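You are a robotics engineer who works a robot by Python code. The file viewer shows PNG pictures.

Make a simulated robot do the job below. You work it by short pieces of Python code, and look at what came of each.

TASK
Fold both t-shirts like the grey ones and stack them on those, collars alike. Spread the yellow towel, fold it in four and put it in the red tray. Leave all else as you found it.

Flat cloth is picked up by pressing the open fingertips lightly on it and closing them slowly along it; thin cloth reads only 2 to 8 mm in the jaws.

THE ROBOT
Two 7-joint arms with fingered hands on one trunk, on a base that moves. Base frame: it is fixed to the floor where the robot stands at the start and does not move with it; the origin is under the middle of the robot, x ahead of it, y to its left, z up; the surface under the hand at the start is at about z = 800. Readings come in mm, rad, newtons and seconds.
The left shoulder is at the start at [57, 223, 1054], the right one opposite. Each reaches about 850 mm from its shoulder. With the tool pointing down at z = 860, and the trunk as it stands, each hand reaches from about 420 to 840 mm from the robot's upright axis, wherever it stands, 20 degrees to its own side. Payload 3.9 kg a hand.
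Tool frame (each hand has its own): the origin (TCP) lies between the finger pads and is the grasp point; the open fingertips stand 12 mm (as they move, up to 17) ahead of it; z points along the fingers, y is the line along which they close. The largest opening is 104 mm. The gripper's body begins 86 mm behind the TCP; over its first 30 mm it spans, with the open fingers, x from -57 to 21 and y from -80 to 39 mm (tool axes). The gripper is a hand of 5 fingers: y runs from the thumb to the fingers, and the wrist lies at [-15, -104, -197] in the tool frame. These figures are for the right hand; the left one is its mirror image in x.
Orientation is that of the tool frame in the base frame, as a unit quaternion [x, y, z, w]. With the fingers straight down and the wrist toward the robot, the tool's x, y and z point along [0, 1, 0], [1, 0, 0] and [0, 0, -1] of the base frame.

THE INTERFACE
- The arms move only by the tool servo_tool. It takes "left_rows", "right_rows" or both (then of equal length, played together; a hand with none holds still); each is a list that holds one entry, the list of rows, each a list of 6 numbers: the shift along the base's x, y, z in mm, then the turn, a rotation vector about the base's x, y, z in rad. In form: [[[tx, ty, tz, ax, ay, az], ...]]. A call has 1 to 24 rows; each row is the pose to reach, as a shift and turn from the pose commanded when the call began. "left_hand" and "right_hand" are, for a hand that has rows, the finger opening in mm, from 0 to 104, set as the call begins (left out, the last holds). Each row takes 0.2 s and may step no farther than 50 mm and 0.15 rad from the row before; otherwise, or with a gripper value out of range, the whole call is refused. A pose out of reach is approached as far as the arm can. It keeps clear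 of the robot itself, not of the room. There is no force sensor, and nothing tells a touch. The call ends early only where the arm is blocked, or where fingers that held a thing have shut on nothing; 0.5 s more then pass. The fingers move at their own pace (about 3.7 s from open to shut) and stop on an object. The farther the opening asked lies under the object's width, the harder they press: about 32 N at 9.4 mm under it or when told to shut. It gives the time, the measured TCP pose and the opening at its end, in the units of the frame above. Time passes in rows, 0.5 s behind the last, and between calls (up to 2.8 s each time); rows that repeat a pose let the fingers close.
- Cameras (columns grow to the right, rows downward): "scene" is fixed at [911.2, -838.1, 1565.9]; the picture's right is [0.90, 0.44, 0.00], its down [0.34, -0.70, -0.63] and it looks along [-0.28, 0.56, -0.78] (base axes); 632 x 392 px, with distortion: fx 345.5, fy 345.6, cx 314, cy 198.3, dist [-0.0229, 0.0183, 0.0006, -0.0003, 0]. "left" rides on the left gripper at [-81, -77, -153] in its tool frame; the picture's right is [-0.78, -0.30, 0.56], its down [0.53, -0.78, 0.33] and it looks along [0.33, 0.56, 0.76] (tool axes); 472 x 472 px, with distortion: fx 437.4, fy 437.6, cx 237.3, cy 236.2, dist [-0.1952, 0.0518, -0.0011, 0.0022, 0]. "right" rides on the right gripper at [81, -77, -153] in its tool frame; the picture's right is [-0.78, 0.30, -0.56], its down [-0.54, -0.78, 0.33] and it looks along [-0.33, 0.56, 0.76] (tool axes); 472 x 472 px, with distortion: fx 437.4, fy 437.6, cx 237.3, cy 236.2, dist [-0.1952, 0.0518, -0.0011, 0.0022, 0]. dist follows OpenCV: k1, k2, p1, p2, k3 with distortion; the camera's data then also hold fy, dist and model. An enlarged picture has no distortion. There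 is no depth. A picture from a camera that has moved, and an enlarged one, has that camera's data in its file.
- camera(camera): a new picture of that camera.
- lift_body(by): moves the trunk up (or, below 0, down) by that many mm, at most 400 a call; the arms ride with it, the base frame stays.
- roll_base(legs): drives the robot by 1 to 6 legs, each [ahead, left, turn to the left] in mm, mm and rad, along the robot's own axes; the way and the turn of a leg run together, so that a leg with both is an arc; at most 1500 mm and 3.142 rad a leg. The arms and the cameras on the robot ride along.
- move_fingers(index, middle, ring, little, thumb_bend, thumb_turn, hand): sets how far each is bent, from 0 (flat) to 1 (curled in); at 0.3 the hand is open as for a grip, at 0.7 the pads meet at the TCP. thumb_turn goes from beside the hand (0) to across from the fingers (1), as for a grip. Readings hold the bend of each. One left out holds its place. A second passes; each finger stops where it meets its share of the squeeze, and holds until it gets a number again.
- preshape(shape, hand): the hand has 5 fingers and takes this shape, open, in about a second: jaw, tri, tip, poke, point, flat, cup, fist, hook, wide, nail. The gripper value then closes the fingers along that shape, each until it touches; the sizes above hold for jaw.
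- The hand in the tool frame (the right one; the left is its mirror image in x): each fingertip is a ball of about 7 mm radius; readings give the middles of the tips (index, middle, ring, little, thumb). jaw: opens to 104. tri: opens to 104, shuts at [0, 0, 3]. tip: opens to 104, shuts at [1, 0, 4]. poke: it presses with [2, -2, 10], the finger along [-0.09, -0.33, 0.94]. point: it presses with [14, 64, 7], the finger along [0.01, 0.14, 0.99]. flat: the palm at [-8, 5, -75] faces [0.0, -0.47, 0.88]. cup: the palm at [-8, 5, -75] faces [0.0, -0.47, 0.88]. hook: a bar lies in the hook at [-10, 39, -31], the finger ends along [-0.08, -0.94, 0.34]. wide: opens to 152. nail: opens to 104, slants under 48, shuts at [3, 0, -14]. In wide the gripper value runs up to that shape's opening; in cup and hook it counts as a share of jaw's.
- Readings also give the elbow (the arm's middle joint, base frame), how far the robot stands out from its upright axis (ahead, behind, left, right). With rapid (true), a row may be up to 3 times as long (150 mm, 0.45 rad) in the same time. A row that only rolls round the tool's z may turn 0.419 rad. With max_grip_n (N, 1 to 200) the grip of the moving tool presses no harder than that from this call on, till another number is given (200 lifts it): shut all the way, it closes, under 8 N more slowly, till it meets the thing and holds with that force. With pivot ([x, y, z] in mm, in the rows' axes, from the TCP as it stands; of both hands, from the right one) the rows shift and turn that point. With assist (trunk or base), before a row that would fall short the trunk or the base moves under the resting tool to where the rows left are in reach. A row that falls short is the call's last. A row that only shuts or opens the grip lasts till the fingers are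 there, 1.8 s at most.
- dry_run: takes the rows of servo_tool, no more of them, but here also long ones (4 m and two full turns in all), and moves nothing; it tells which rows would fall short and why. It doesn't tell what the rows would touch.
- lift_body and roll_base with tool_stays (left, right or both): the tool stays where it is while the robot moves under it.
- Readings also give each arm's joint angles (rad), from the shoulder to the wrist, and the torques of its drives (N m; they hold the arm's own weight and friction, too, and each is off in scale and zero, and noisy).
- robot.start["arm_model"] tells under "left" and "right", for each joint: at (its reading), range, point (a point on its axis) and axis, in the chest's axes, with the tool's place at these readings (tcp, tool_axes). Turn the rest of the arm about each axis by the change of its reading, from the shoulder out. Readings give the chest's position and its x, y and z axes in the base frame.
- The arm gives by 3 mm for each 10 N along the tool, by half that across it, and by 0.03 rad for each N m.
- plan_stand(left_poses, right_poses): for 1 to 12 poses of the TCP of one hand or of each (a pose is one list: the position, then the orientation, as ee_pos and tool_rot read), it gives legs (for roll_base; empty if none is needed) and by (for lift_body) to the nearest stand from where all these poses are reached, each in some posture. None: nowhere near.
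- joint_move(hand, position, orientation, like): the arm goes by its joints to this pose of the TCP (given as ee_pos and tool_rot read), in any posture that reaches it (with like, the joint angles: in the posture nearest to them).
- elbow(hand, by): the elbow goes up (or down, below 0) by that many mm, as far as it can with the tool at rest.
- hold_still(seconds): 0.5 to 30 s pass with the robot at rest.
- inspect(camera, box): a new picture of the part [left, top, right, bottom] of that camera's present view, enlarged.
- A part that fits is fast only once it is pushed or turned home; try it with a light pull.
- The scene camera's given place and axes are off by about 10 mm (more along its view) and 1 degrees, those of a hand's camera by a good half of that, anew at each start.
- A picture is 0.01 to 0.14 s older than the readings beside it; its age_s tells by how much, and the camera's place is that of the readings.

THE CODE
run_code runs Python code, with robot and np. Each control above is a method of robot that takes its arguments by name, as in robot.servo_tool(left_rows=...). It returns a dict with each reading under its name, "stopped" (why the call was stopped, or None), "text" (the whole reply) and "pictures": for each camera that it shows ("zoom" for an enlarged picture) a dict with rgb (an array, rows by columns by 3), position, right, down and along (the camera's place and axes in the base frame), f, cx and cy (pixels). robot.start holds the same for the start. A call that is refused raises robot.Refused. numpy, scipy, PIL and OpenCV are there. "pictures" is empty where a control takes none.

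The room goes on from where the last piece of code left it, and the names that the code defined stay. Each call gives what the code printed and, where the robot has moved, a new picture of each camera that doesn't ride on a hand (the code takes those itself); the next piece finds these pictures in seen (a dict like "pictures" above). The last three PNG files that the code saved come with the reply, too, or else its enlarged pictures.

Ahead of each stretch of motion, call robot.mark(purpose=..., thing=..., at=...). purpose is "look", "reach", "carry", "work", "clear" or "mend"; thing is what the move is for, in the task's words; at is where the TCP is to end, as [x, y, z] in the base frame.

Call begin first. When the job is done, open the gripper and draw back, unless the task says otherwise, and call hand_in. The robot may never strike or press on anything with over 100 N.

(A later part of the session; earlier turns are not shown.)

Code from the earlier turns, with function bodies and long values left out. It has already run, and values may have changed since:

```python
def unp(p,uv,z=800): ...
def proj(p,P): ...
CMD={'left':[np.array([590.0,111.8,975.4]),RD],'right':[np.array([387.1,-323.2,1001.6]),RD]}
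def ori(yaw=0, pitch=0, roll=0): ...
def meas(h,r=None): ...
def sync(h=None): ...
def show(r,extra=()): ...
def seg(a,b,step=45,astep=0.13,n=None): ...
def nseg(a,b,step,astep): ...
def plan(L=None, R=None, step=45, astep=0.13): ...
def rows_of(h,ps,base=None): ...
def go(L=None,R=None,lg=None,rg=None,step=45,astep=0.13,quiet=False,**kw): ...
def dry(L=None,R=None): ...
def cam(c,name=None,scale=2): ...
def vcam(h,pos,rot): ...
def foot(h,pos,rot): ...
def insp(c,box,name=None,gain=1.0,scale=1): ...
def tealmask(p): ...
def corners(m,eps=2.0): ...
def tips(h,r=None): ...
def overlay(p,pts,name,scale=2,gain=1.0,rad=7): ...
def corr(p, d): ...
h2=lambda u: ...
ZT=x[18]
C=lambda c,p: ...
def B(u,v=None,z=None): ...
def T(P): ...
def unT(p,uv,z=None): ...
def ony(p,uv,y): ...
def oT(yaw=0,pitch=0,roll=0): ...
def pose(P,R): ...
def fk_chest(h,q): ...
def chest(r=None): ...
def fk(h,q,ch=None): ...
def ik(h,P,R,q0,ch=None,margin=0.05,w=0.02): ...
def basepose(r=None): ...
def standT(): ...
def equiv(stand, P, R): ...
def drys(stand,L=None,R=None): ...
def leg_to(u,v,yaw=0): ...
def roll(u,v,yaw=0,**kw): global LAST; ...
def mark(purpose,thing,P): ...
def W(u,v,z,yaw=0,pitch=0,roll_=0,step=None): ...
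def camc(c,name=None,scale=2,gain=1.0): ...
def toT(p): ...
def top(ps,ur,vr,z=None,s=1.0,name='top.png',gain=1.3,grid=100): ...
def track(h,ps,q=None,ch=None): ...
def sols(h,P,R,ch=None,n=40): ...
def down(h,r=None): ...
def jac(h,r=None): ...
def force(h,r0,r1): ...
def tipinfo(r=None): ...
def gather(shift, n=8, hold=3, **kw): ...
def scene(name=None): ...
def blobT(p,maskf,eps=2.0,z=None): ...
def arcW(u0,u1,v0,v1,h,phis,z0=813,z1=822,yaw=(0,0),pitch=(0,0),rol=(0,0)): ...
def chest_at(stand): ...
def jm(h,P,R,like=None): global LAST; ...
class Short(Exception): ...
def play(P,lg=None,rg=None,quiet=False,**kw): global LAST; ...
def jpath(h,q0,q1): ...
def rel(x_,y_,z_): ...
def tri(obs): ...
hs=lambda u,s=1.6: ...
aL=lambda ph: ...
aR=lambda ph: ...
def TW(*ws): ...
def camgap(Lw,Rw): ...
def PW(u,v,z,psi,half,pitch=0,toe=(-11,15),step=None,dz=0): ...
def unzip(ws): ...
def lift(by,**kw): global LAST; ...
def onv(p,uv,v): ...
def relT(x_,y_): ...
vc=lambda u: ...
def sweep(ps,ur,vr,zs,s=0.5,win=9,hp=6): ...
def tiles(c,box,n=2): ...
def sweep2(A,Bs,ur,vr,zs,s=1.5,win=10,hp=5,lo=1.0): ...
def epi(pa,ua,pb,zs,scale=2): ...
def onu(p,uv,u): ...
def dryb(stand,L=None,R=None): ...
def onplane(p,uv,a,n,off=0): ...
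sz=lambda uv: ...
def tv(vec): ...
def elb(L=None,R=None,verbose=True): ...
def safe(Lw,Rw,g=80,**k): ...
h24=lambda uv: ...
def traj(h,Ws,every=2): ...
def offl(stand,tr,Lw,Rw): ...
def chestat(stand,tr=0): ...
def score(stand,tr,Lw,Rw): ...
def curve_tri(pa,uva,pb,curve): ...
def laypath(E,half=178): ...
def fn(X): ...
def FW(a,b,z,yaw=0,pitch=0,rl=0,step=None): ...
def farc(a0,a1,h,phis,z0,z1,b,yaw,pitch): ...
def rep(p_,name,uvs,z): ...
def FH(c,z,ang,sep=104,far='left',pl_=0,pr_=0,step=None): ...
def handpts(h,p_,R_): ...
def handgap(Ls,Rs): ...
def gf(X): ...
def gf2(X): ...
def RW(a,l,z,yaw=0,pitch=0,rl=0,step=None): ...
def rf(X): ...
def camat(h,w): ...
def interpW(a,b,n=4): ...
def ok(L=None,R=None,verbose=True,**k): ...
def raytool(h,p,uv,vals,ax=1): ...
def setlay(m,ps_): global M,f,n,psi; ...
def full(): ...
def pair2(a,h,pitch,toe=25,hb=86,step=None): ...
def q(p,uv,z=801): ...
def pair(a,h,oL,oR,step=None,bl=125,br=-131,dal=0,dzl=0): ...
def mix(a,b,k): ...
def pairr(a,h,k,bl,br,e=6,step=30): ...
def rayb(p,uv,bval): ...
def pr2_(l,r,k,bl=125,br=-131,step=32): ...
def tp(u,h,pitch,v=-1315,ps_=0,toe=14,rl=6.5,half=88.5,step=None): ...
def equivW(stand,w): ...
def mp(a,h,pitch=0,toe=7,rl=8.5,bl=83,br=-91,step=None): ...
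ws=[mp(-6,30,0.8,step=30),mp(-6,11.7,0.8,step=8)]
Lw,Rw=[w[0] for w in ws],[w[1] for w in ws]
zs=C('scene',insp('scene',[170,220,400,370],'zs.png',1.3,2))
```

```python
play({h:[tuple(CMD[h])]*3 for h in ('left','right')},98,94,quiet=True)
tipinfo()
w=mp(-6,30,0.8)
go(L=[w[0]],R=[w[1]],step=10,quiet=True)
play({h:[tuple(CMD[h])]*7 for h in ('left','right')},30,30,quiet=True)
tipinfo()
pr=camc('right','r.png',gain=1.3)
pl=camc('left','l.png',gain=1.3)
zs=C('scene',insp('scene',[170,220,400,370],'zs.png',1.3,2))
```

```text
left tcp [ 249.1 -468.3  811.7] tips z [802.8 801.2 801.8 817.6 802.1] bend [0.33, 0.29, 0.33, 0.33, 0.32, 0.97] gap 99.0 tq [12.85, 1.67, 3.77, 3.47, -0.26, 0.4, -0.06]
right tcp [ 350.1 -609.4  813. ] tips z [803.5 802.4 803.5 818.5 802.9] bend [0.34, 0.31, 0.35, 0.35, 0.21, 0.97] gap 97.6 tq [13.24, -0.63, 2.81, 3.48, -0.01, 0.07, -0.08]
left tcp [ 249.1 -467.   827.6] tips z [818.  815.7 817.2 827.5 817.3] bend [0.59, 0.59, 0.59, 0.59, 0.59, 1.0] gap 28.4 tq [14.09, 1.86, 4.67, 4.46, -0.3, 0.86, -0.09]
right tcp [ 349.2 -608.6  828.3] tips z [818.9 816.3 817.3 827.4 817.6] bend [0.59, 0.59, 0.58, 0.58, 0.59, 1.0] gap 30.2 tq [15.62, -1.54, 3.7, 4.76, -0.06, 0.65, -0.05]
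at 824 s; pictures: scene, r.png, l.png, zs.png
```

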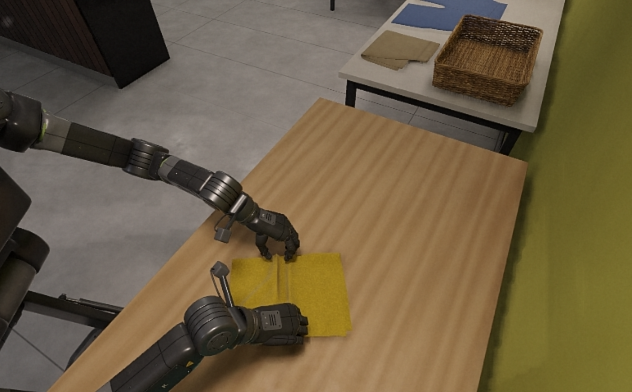

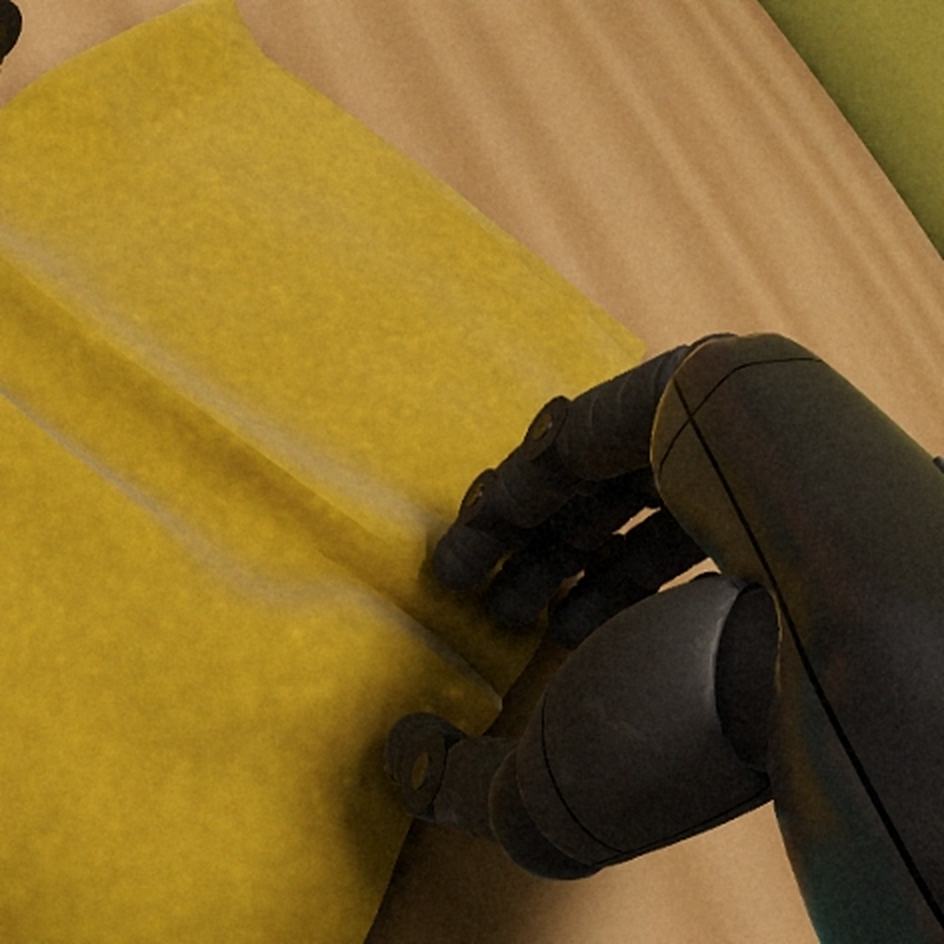

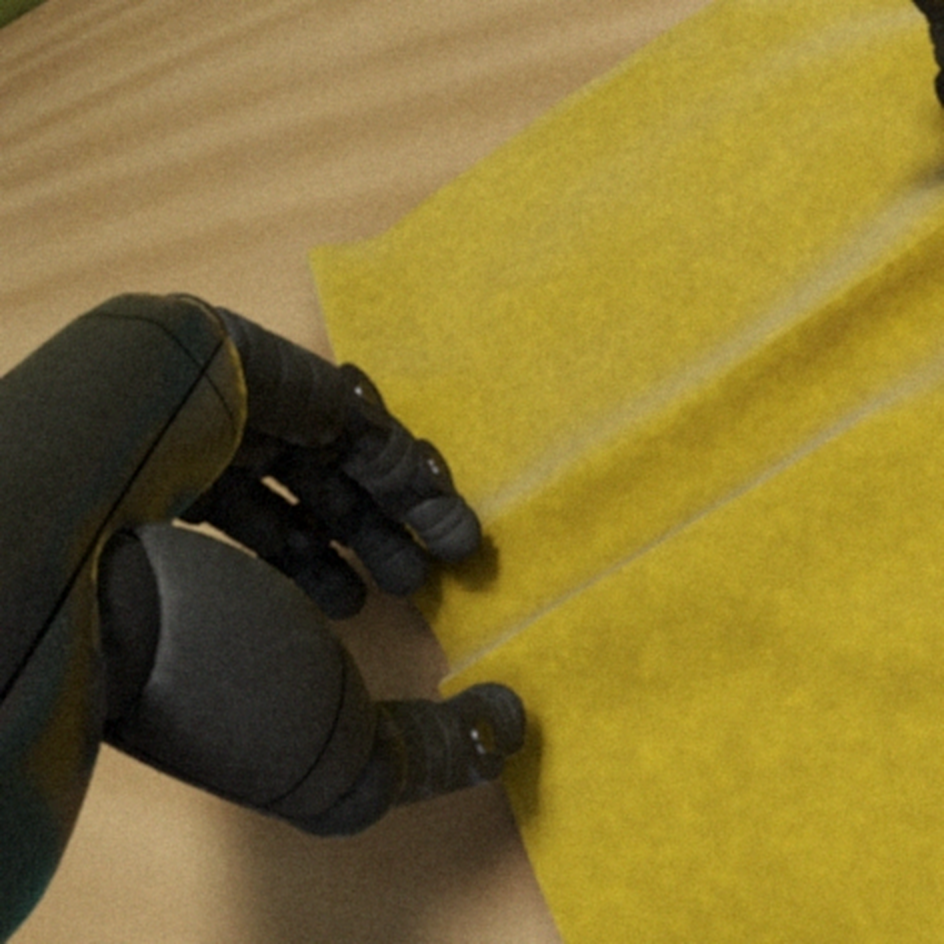

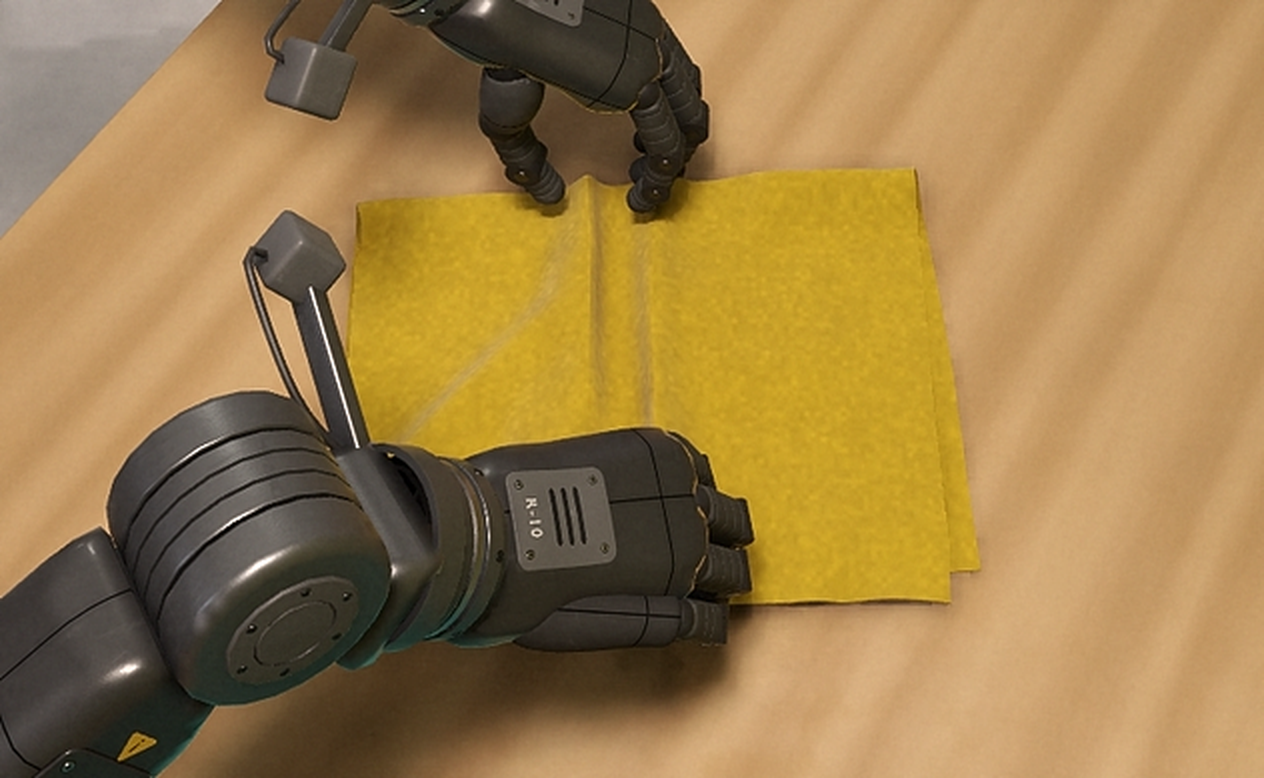

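```python
print('B',q(zs,(949,602),804),'C',q(zs,(980,570)),'cr near',q(zs,(357,203),808),'cr far',q(zs,(916,168),808),'near edge',q(zs,(349,340),804))
def tq(obs):
    r=tri([(p,h2(u_)) for p,u_ in obs]); return np.round(np.r_[fn(r[0]),r[0][2]-ZT],1),r[1]
print('near ridge end',tq([(zs,(588,176)),(pl,(441,686))]))
print('cr far corner',tq([(zs,(916,168)),(pl,(309,250))]))
for z in (808,814): print(z,'near ridge',[q(zs,uv,z).tolist() for uv in [(590,190),(590,280),(594,380)]],'far ridge',[q(zs,uv,z).tolist() for uv in [(648,230),(652,320),(655,420)]])
for z in (808,814): print(z,'R near',[q(pr,uv,z).tolist() for uv in [(0,392),(150,510),(250,590),(350,595),(430,640),(500,700)]],'R far',[q(pr,uv,z).tolist() for uv in [(0,250),(200,400),(420,540)]])
print('R hem',[q(pr,uv,804).tolist() for uv in [(365,940),(412,820),(500,705),(545,640)]])
print('L crease',[q(pl,uv,806).tolist() for uv in [(562,940),(505,790),(440,650),(412,600),(335,360)]])
zd=C('scene',insp('scene',[195,310,290,375],'zd.png',1.5,2))
```

```text
B [ 131.3 -122.2] C [ 147.1 -109.7] cr near [-123.2   99.5] cr far [151.5  85.2] near edge [-125.2   29. ]
near ridge end (array([-9.5, 95.7, 17.1]), [0.1, 0.1])
cr far corner (array([150.2,  79.8,  17. ]), [0.5, 0.5])
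808 near ridge [[-9.4, 92.7], [-11.8, 43.9], [-12.4, -6.5]] far ridge [[17.4, 67.1], [16.0, 19.8], [13.9, -28.9]]
814 near ridge [[-9.0, 89.1], [-11.4, 40.8], [-12.0, -9.3]] far ridge [[17.6, 63.8], [16.2, 16.8], [14.1, -31.5]]
808 R near [[-8.7, 29.8], [-10.9, -14.8], [-13.3, -43.9], [-0.2, -64.2], [1.6, -86.7], [-1.7, -109.3]] R far [[22.3, 56.9], [20.6, -7.3], [23.5, -72.4]]
814 R near [[-11.3, 27.5], [-13.5, -15.7], [-15.7, -43.9], [-3.1, -63.5], [-1.4, -85.3], [-4.6, -107.2]] R far [[18.7, 53.7], [17.0, -8.4], [19.9, -71.4]]
R hem [[-66.0, -105.5], [-37.5, -103.3], [-1.0, -111.3], [22.0, -115.5]]
L crease [[-68.2, 98.3], [-34.2, 95.9], [4.1, 96.3], [20.4, 97.7], [109.4, 90.0]]
at 824 s; pictures: zd.png
```

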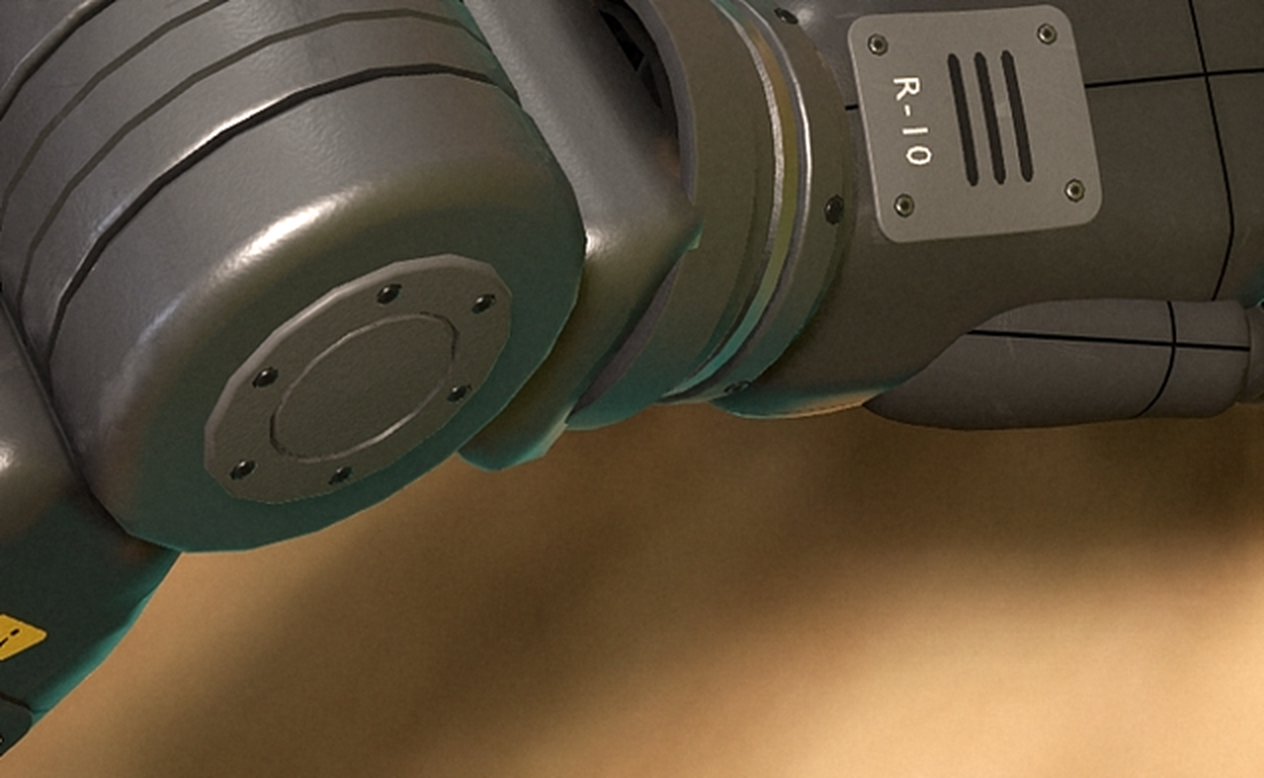

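```python
def mp2(al,ar,h,pitch=0.8,toe=7,rl=8.5,bl=82,br=-91,step=None):
    return FW(al,bl,ZT+h,-toe,pitch,-rl,step),FW(ar,br,ZT+h,toe,pitch,rl,step)
w0=mp2(6,9,33); w1=mp2(6,9,12,step=7)
P=plan(L=[w0[0]],R=[w0[1]],step=5)
play({h:P[h]+[P[h][-1]]*2 for h in P},17,15,quiet=True)
tipinfo()
go(L=[w1[0]],R=[w1[1]],quiet=True)
tipinfo()
pl=camc('left','l0.png',gain=1.3)
play({h:[tuple(CMD[h])]*5 for h in ('left','right')},0,0,quiet=True)
tipinfo()
pr=camc('right','r.png',gain=1.3)
pl=camc('left','l.png',gain=1.3)
zs=C('scene',insp('scene',[170,220,400,370],'zs.png',1.3,2))
```

```text
left tcp [ 259.8 -461.5  831.1] tips z [821.5 817.9 820.4 829.8 820.4] bend [0.64, 0.64, 0.64, 0.63, 0.63, 1.0] gap 17.3 tq [14.66, 1.68, 4.76, 4.35, -0.37, 0.81, 0.0]
right tcp [ 361.4 -600.2  831.8] tips z [822.5 819.5 821.2 830.1 822.5] bend [0.65, 0.64, 0.64, 0.64, 0.65, 1.0] gap 14.0 tq [15.57, -1.2, 3.62, 4.89, -0.09, 0.7, -0.04]
left tcp [ 259.6 -461.1  813. ] tips z [802.7 801.5 802.4 811.8 802.6] bend [0.64, 0.64, 0.64, 0.63, 0.63, 1.0] gap 17.6 tq [12.53, 1.53, 3.08, 2.64, -0.08, 0.22, -0.1]
right tcp [ 361.8 -599.9  814.1] tips z [804.9 801.9 803.6 812.5 802.8] bend [0.64, 0.65, 0.64, 0.64, 0.64, 1.0] gap 15.8 tq [13.42, -1.8, 2.32, 3.02, 0.05, 0.07, -0.15]
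left tcp [ 259.5 -461.2  812.3] tips z [802.1 801.3 801.7 810.6 805.1] bend [0.69, 0.72, 0.72, 0.72, 0.7, 1.0] gap 0.0 tq [12.72, 1.38, 3.52, 3.16, -0.24, 0.52, -0.08]
right tcp [ 361.5 -600.   813.3] tips z [804.  803.7 802.5 812.7 805.4] bend [0.71, 0.71, 0.72, 0.72, 0.7, 1.0] gap 0.0 tq [13.9, -1.33, 2.75, 3.76, -0.08, 0.37, -0.08]
at 830 s; pictures: scene, r.png, l.png, zs.png
```

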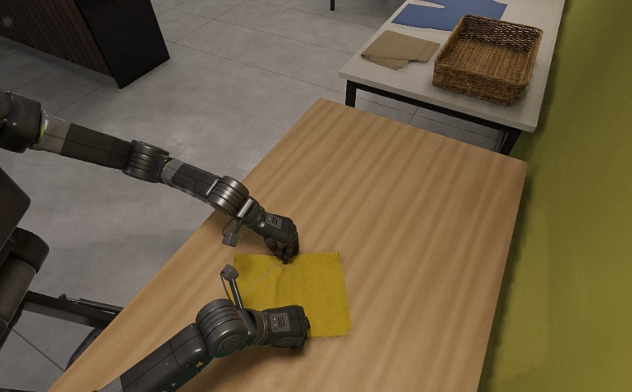

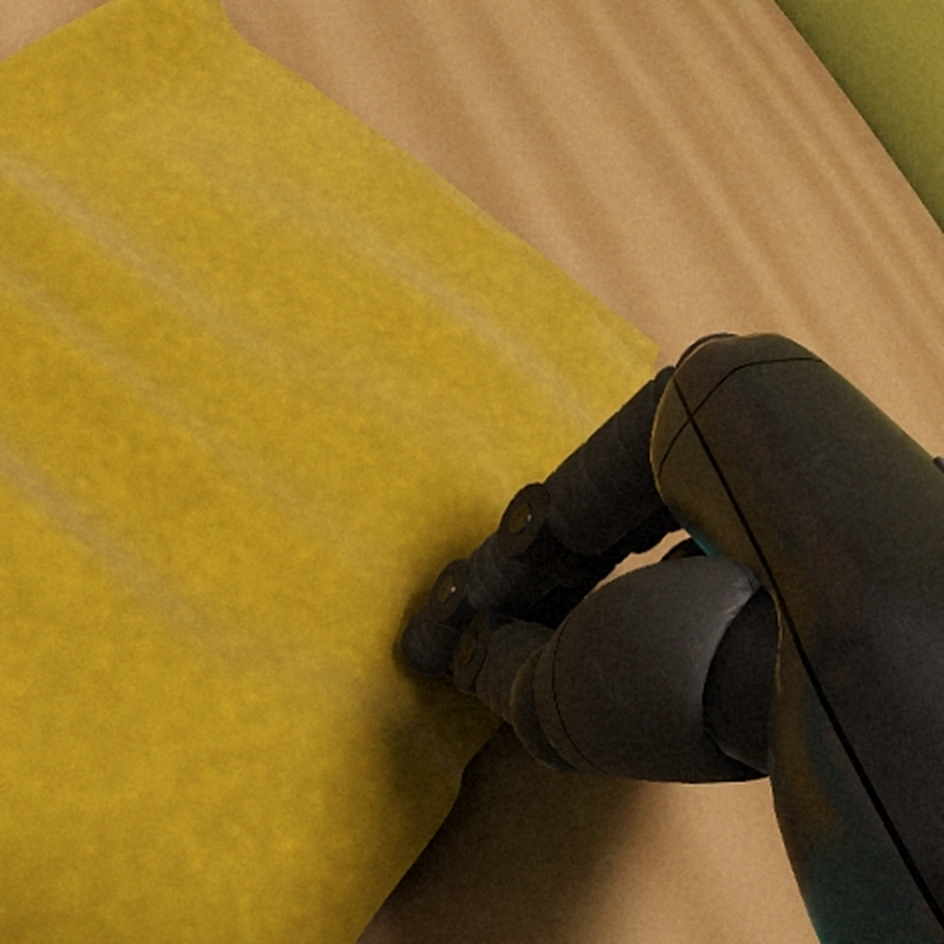

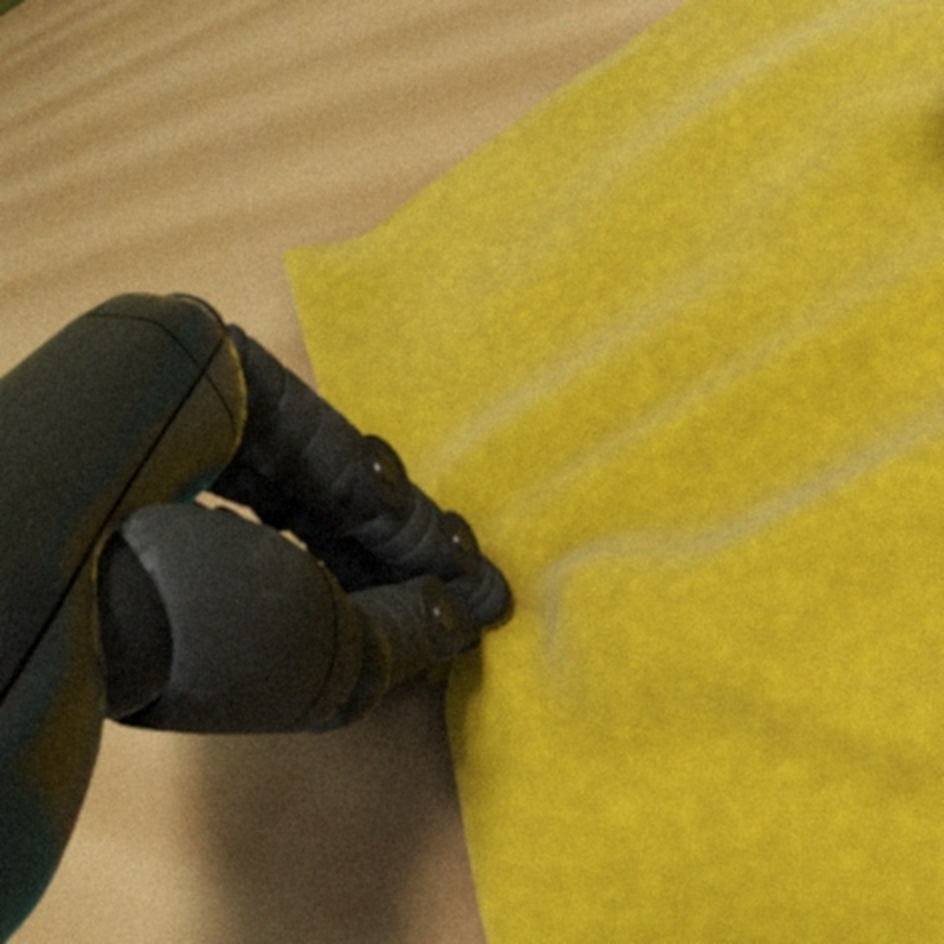

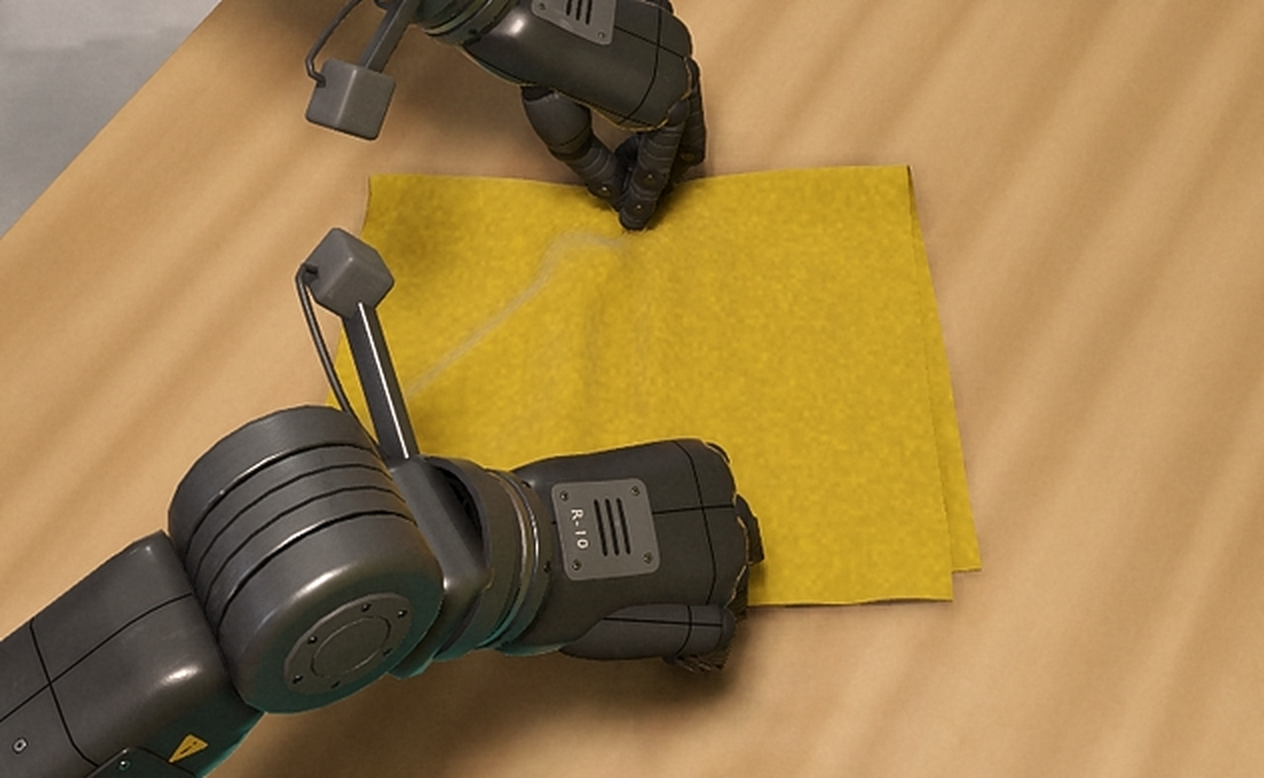

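```python
w=mp2(6,9,30)
go(L=[w[0]],R=[w[1]],step=7,quiet=True)
tipinfo()
pr=camc('right','r.png',gain=1.3)
pl=camc('left','l.png',gain=1.3)
zs=C('scene',insp('scene',[170,220,400,370],'zs.png',1.3,2))
```

```text
left tcp [ 259.5 -460.5  827.8] tips z [817.6 816.8 817.2 826.1 820.6] bend [0.69, 0.71, 0.72, 0.72, 0.7, 1.0] gap 0.0 tq [14.87, 1.38, 4.46, 4.06, -0.29, 0.8, -0.07]
right tcp [ 361.1 -600.2  829. ] tips z [819.7 818.  818.2 828.4 822.1] bend [0.71, 0.7, 0.72, 0.72, 0.7, 1.0] gap 0.0 tq [16.42, -1.18, 3.75, 4.8, -0.03, 0.62, -0.09]
at 834 s; pictures: scene, r.png, l.png, zs.png
```

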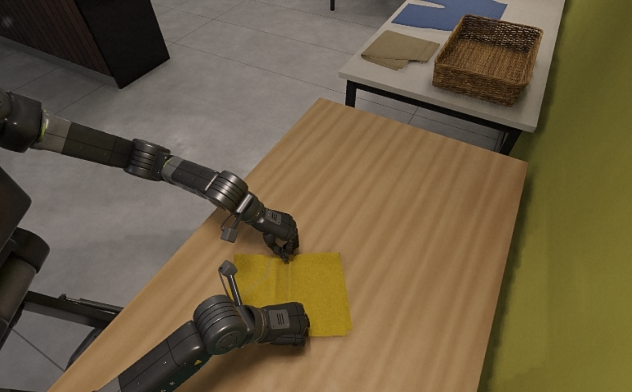

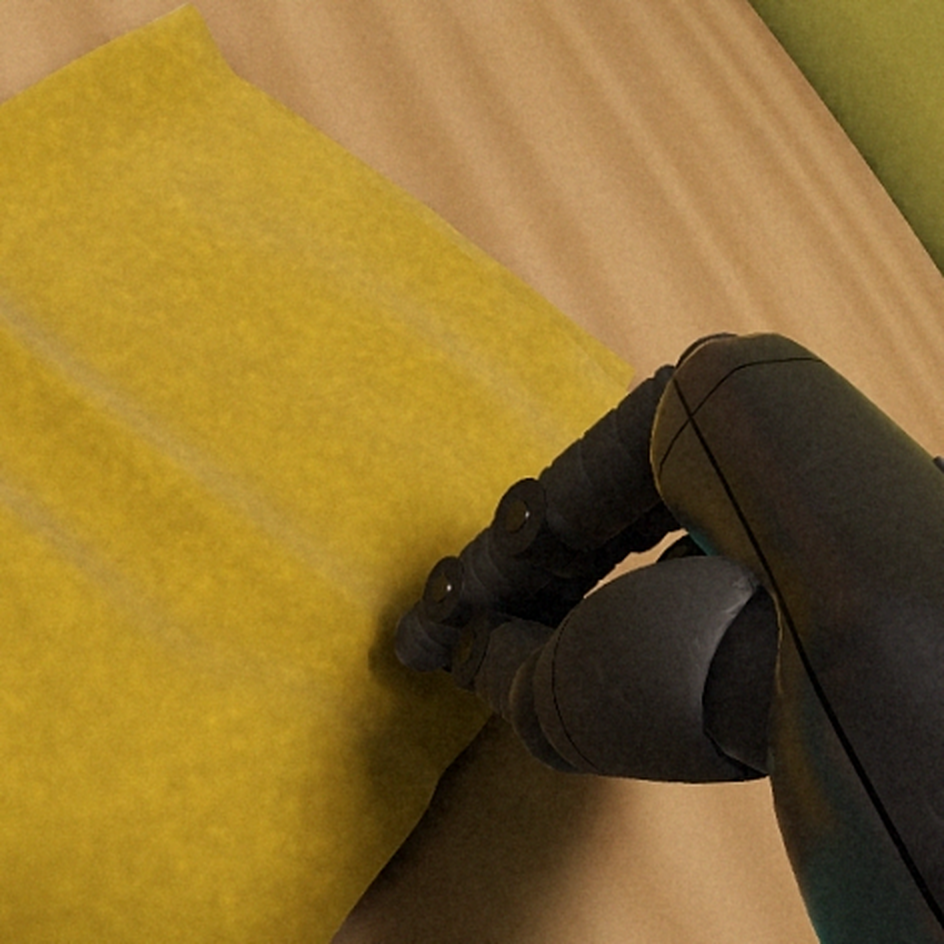

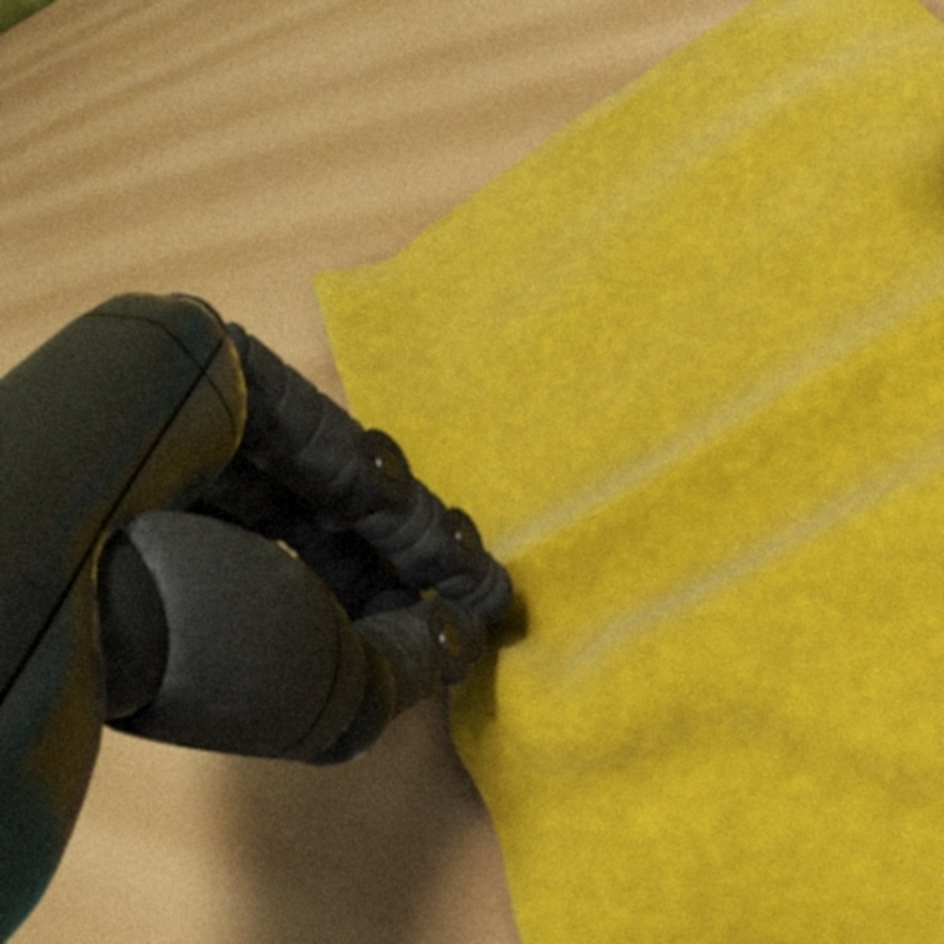

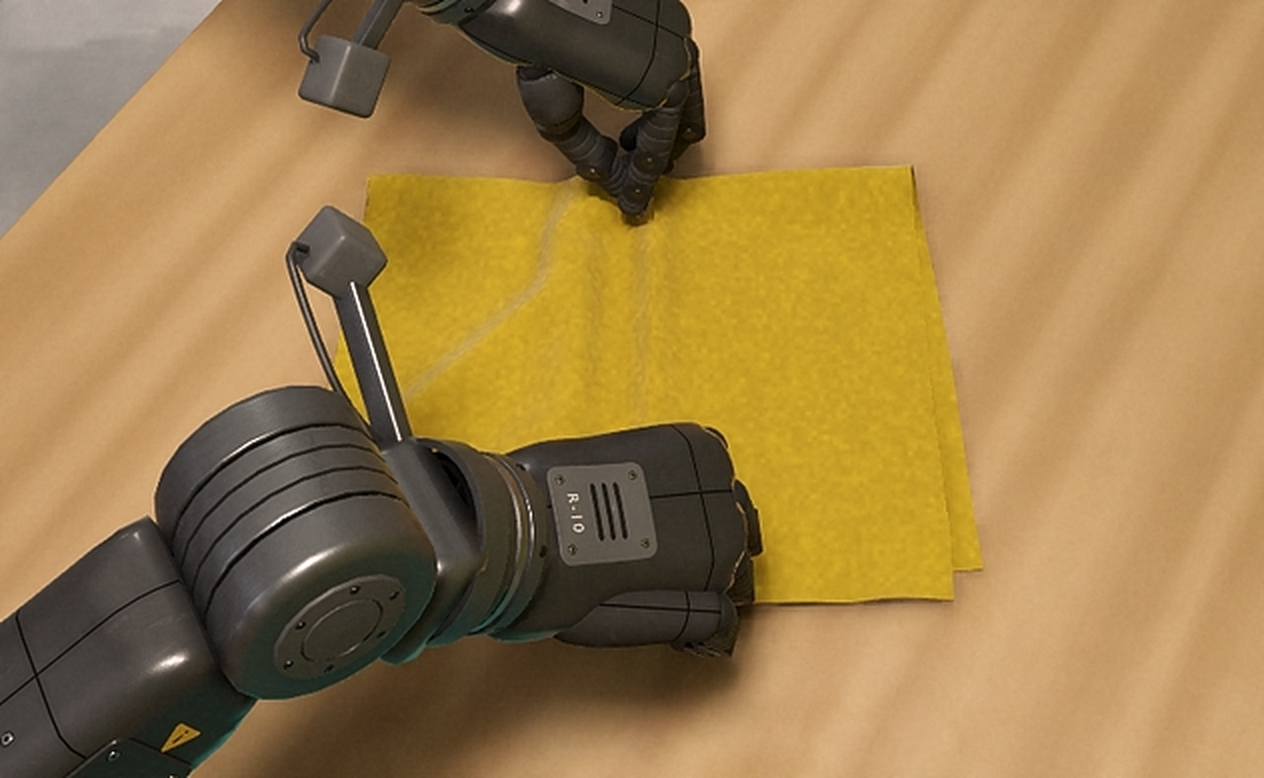

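```python
w=mp2(8,6,85)
go(L=[w[0]],R=[w[1]],lg=56,rg=56,step=12,quiet=True)
pr=camc('right','r.png',gain=1.3)
pl=camc('left','l.png',gain=1.3)
zs=C('scene',insp('scene',[220,235,360,345],'zs.png',1.3,2))
```

```text
at 835 s; pictures: scene, r.png, l.png, zs.png
```

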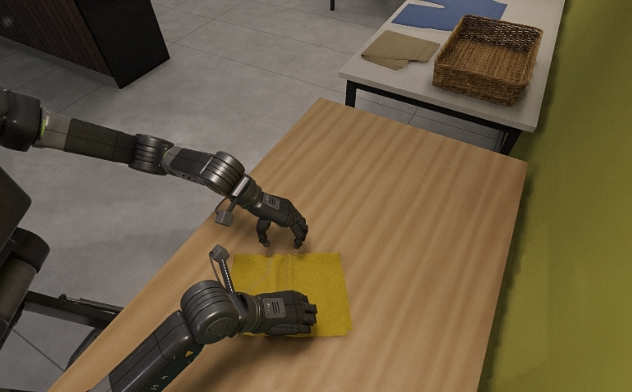

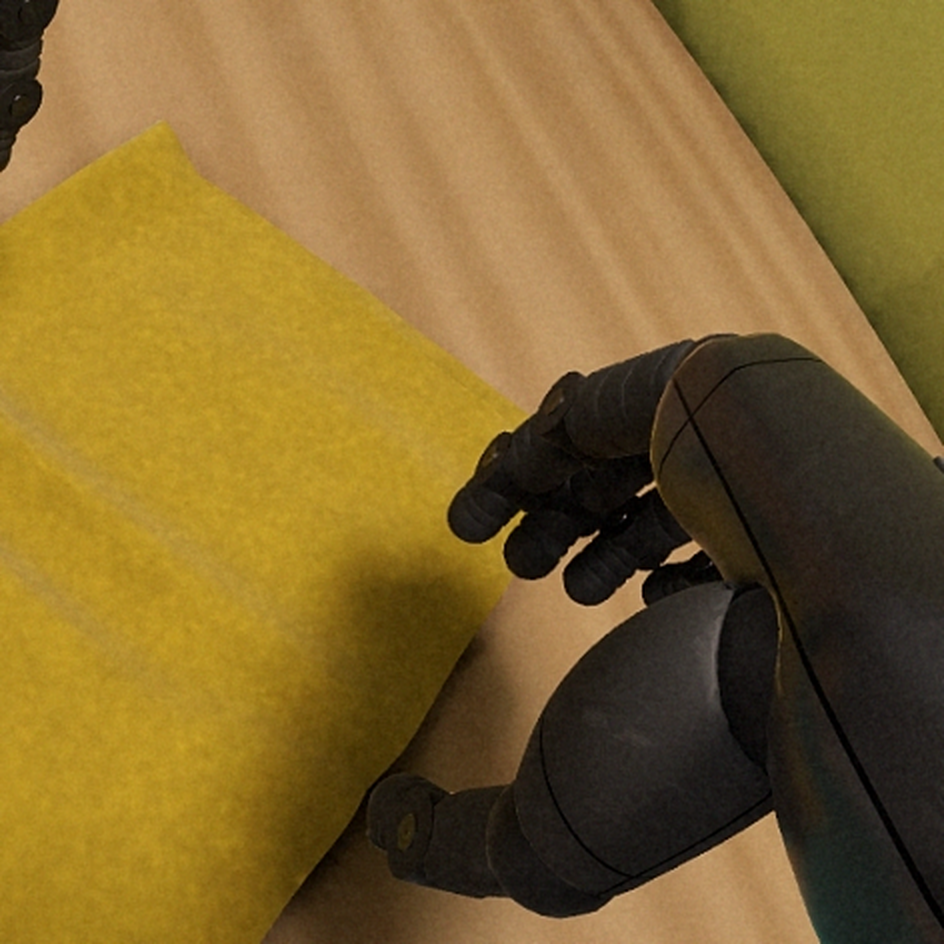

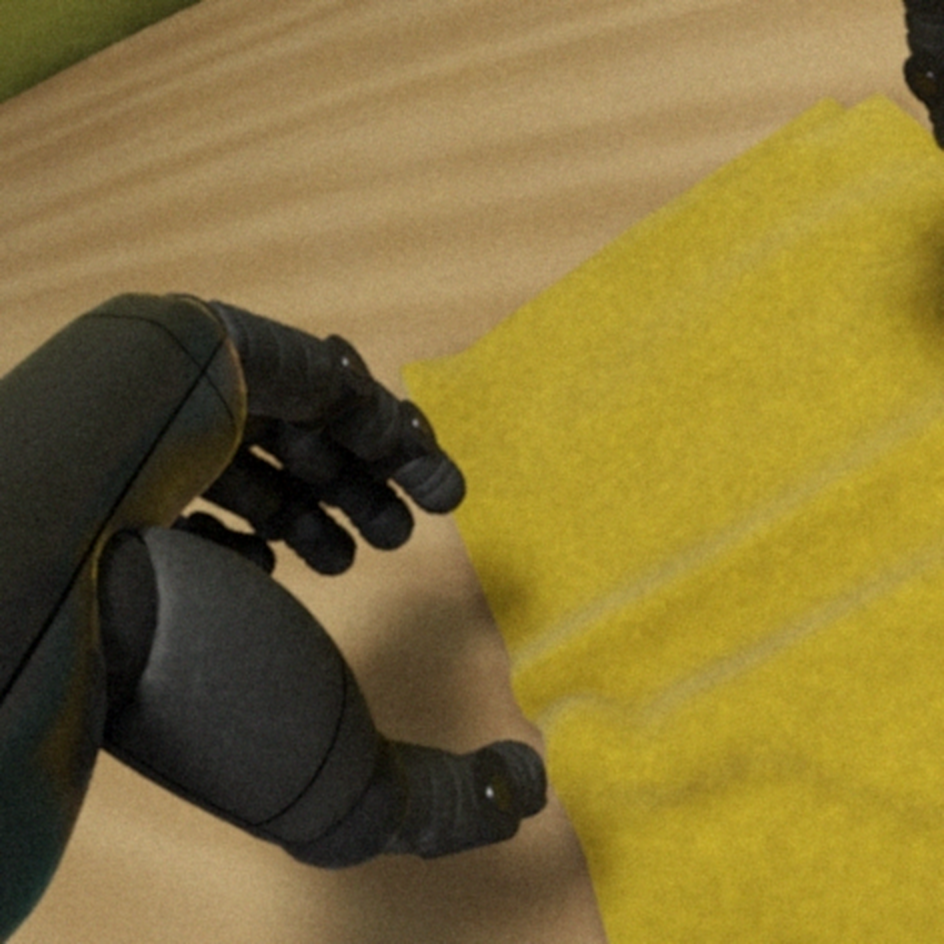

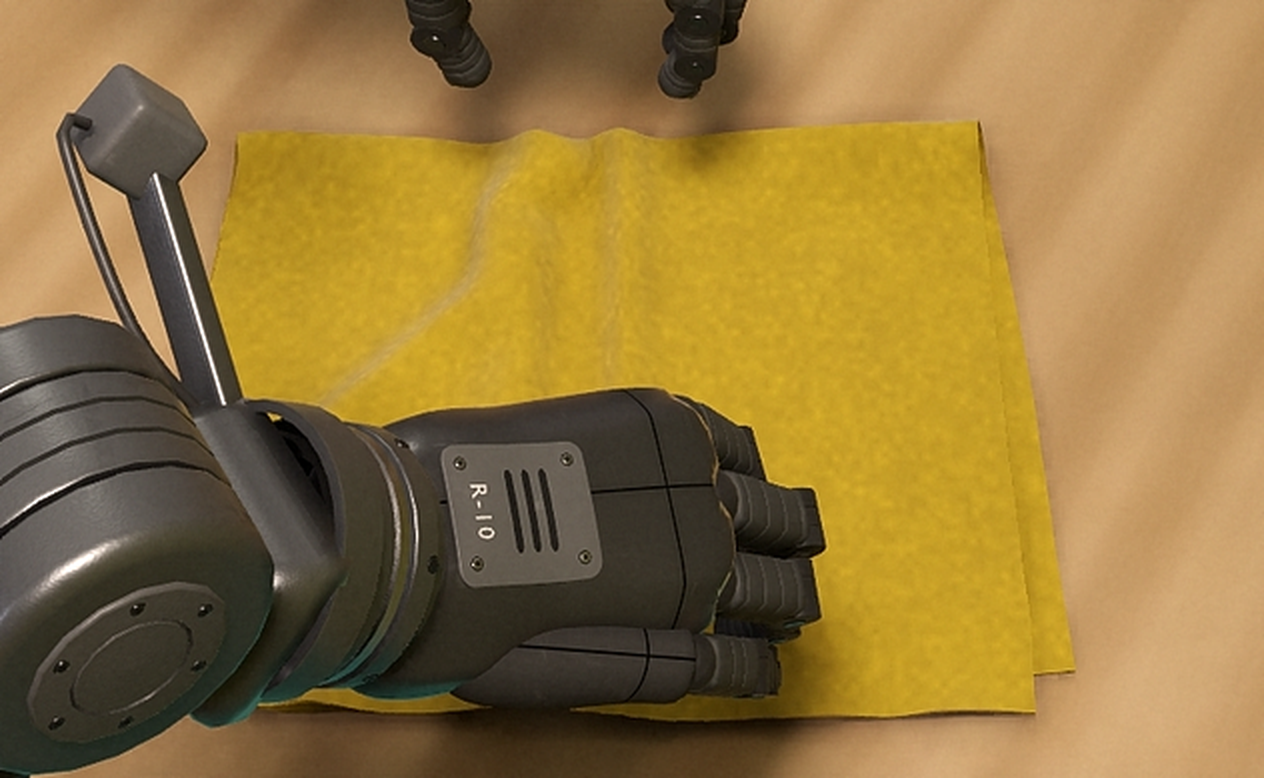

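```python
print('B',q(zs,(1035,711),804),'C',q(zs,(1074,670)),'cr near',q(zs,(239,132),808),'cr far',q(zs,(978,121),808),'near edge',q(zs,(212,278),804))
print('ridges',q(zs,(535,131),813),q(zs,(618,129),813),'valley',q(zs,(578,141),808), 'far ridge',q(zs,(622,250),808),q(zs,(622,360),808),'near',q(zs,(535,270),808))
print('hem',[q(zs,uv,804).tolist() for uv in [(270,706),(400,712),(520,703),(650,720),(880,716)]])
print('R hem',[q(pr,uv,804).tolist() for uv in [(262,944),(365,800),(410,745),(480,630),(515,577)]])
print('R ridge',[q(pr,uv,806).tolist() for uv in [(0,425),(150,530),(290,640)]],[q(pr,uv,806).tolist() for uv in [(0,560),(160,690)]])
print('L',tq([(zs,(535,131)),(pl,(533,724))]),tq([(zs,(618,129)),(pl,(510,675))]))
zd=C('scene',insp('scene',[205,300,295,360],'zd.png',1.5,2))
```

```text
B [ 133.3 -121.1] C [ 148.  -109.2] cr near [-117.2  114.8] cr far [149.5  86.3] near edge [-125.7   59.3]
ridges [-10.1  98.9] [19.6 96.1] valley [ 4.8 95.9] far ridge [17.5 50.4] [14.6  9.1] near [-13.1  46.4]
hem [[-102.3, -90.9], [-62.1, -97.6], [-25.0, -99.4], [14.7, -109.4], [85.5, -116.8]]
R hem [[-61.8, -98.8], [-12.9, -105.9], [8.7, -110.6], [55.1, -114.6], [80.0, -117.7]]
R ridge [[19.1, 43.9], [19.5, -10.6], [15.5, -62.9]] [[-13.5, 17.4], [-18.1, -39.6]]
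L (array([-6.2, 84.1, 44.2]), [3.7, 3.7]) (array([20.3, 92.5, 21.4]), [1.0, 1.0])
at 835 s; pictures: zd.png
```

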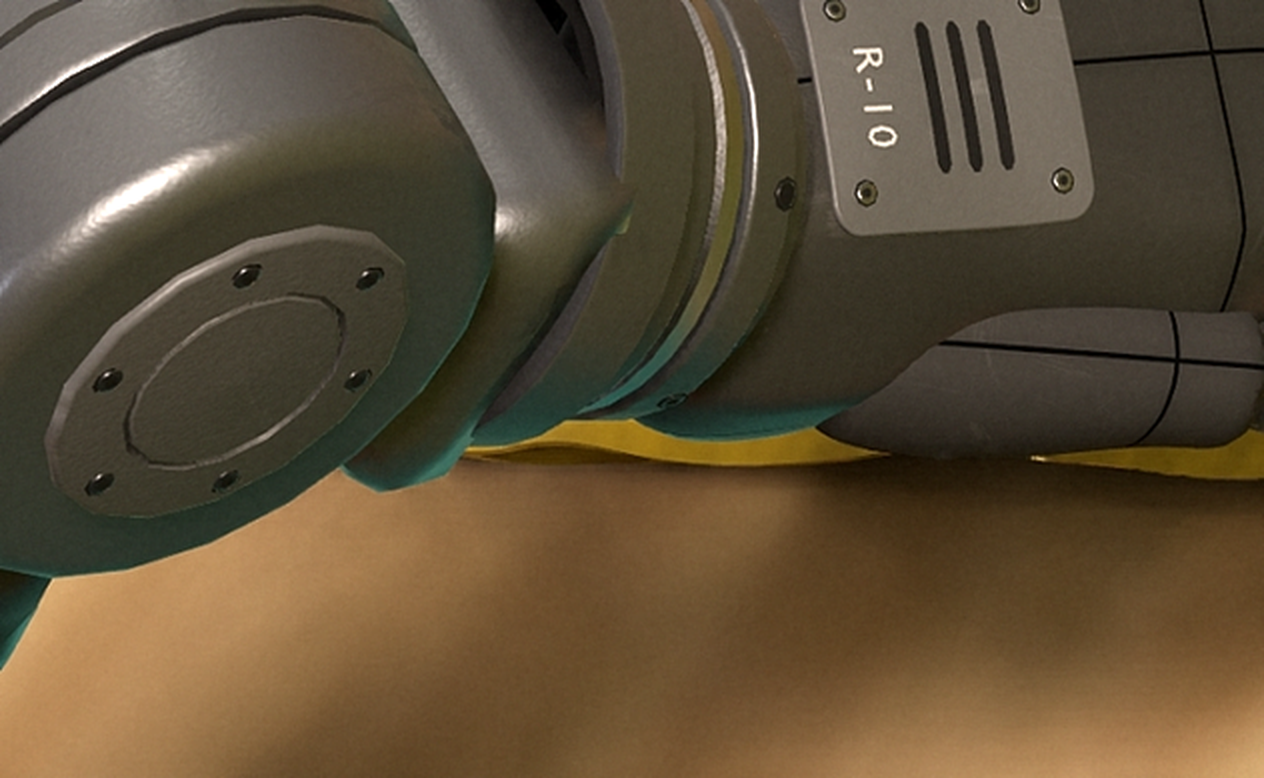

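```python
def mp2(al,ar,h,pitch=0.8,toe=7,rl=9.5,bl=83,br=-87,step=None):
    return FW(al,bl,ZT+h,-toe,pitch,-rl,step),FW(ar,br,ZT+h,toe,pitch,rl,step)
ws=[mp2(12,0,34,step=12),mp2(12,0,12,step=8)]
Lw,Rw=[w[0] for w in ws],[w[1] for w in ws]
print(camgap(Lw,Rw))
mark('reach','yellow towel middle line',tuple(T(Rw[-1][0])))
go(L=Lw,R=Rw,lg=34,rg=52,quiet=True)
tipinfo()
play({h:[tuple(CMD[h])]*9 for h in ('left','right')},0,0,quiet=True)
tipinfo()
pr=camc('right','r.png',gain=1.3)
pl=camc('left','l.png',gain=1.3)
zs=C('scene',insp('scene',[220,235,360,345],'zs.png',1.3,2))
```

```text
[81, 81]
left tcp [ 263.9 -456.7  813. ] tips z [803.8 801.2 801.4 811.9 802.7] bend [0.57, 0.57, 0.57, 0.57, 0.57, 1.0] gap 35.3 tq [12.56, 1.0, 3.33, 2.53, -0.14, 0.41, -0.13]
right tcp [ 352.1 -601.9  814.3] tips z [805.2 802.5 804.  813.4 803.5] bend [0.5, 0.5, 0.5, 0.5, 0.5, 1.0] gap 51.5 tq [13.13, -1.77, 2.29, 3.01, 0.1, 0.07, -0.11]
left tcp [ 264.7 -456.9  813.7] tips z [803.4 801.8 802.1 810.9 802.8] bend [0.69, 0.71, 0.72, 0.72, 0.7, 1.0] gap 0.0 tq [11.98, 1.93, 2.7, 2.56, -0.23, -0.03, -0.09]
right tcp [ 351.2 -601.4  815.4] tips z [805.8 802.8 803.5 813.3 805.1] bend [0.7, 0.71, 0.72, 0.72, 0.67, 1.0] gap 0.0 tq [12.1, -0.29, 2.16, 2.45, -0.32, -0.06, -0.21]
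at 842 s; pictures: scene, r.png, l.png, zs.png
```

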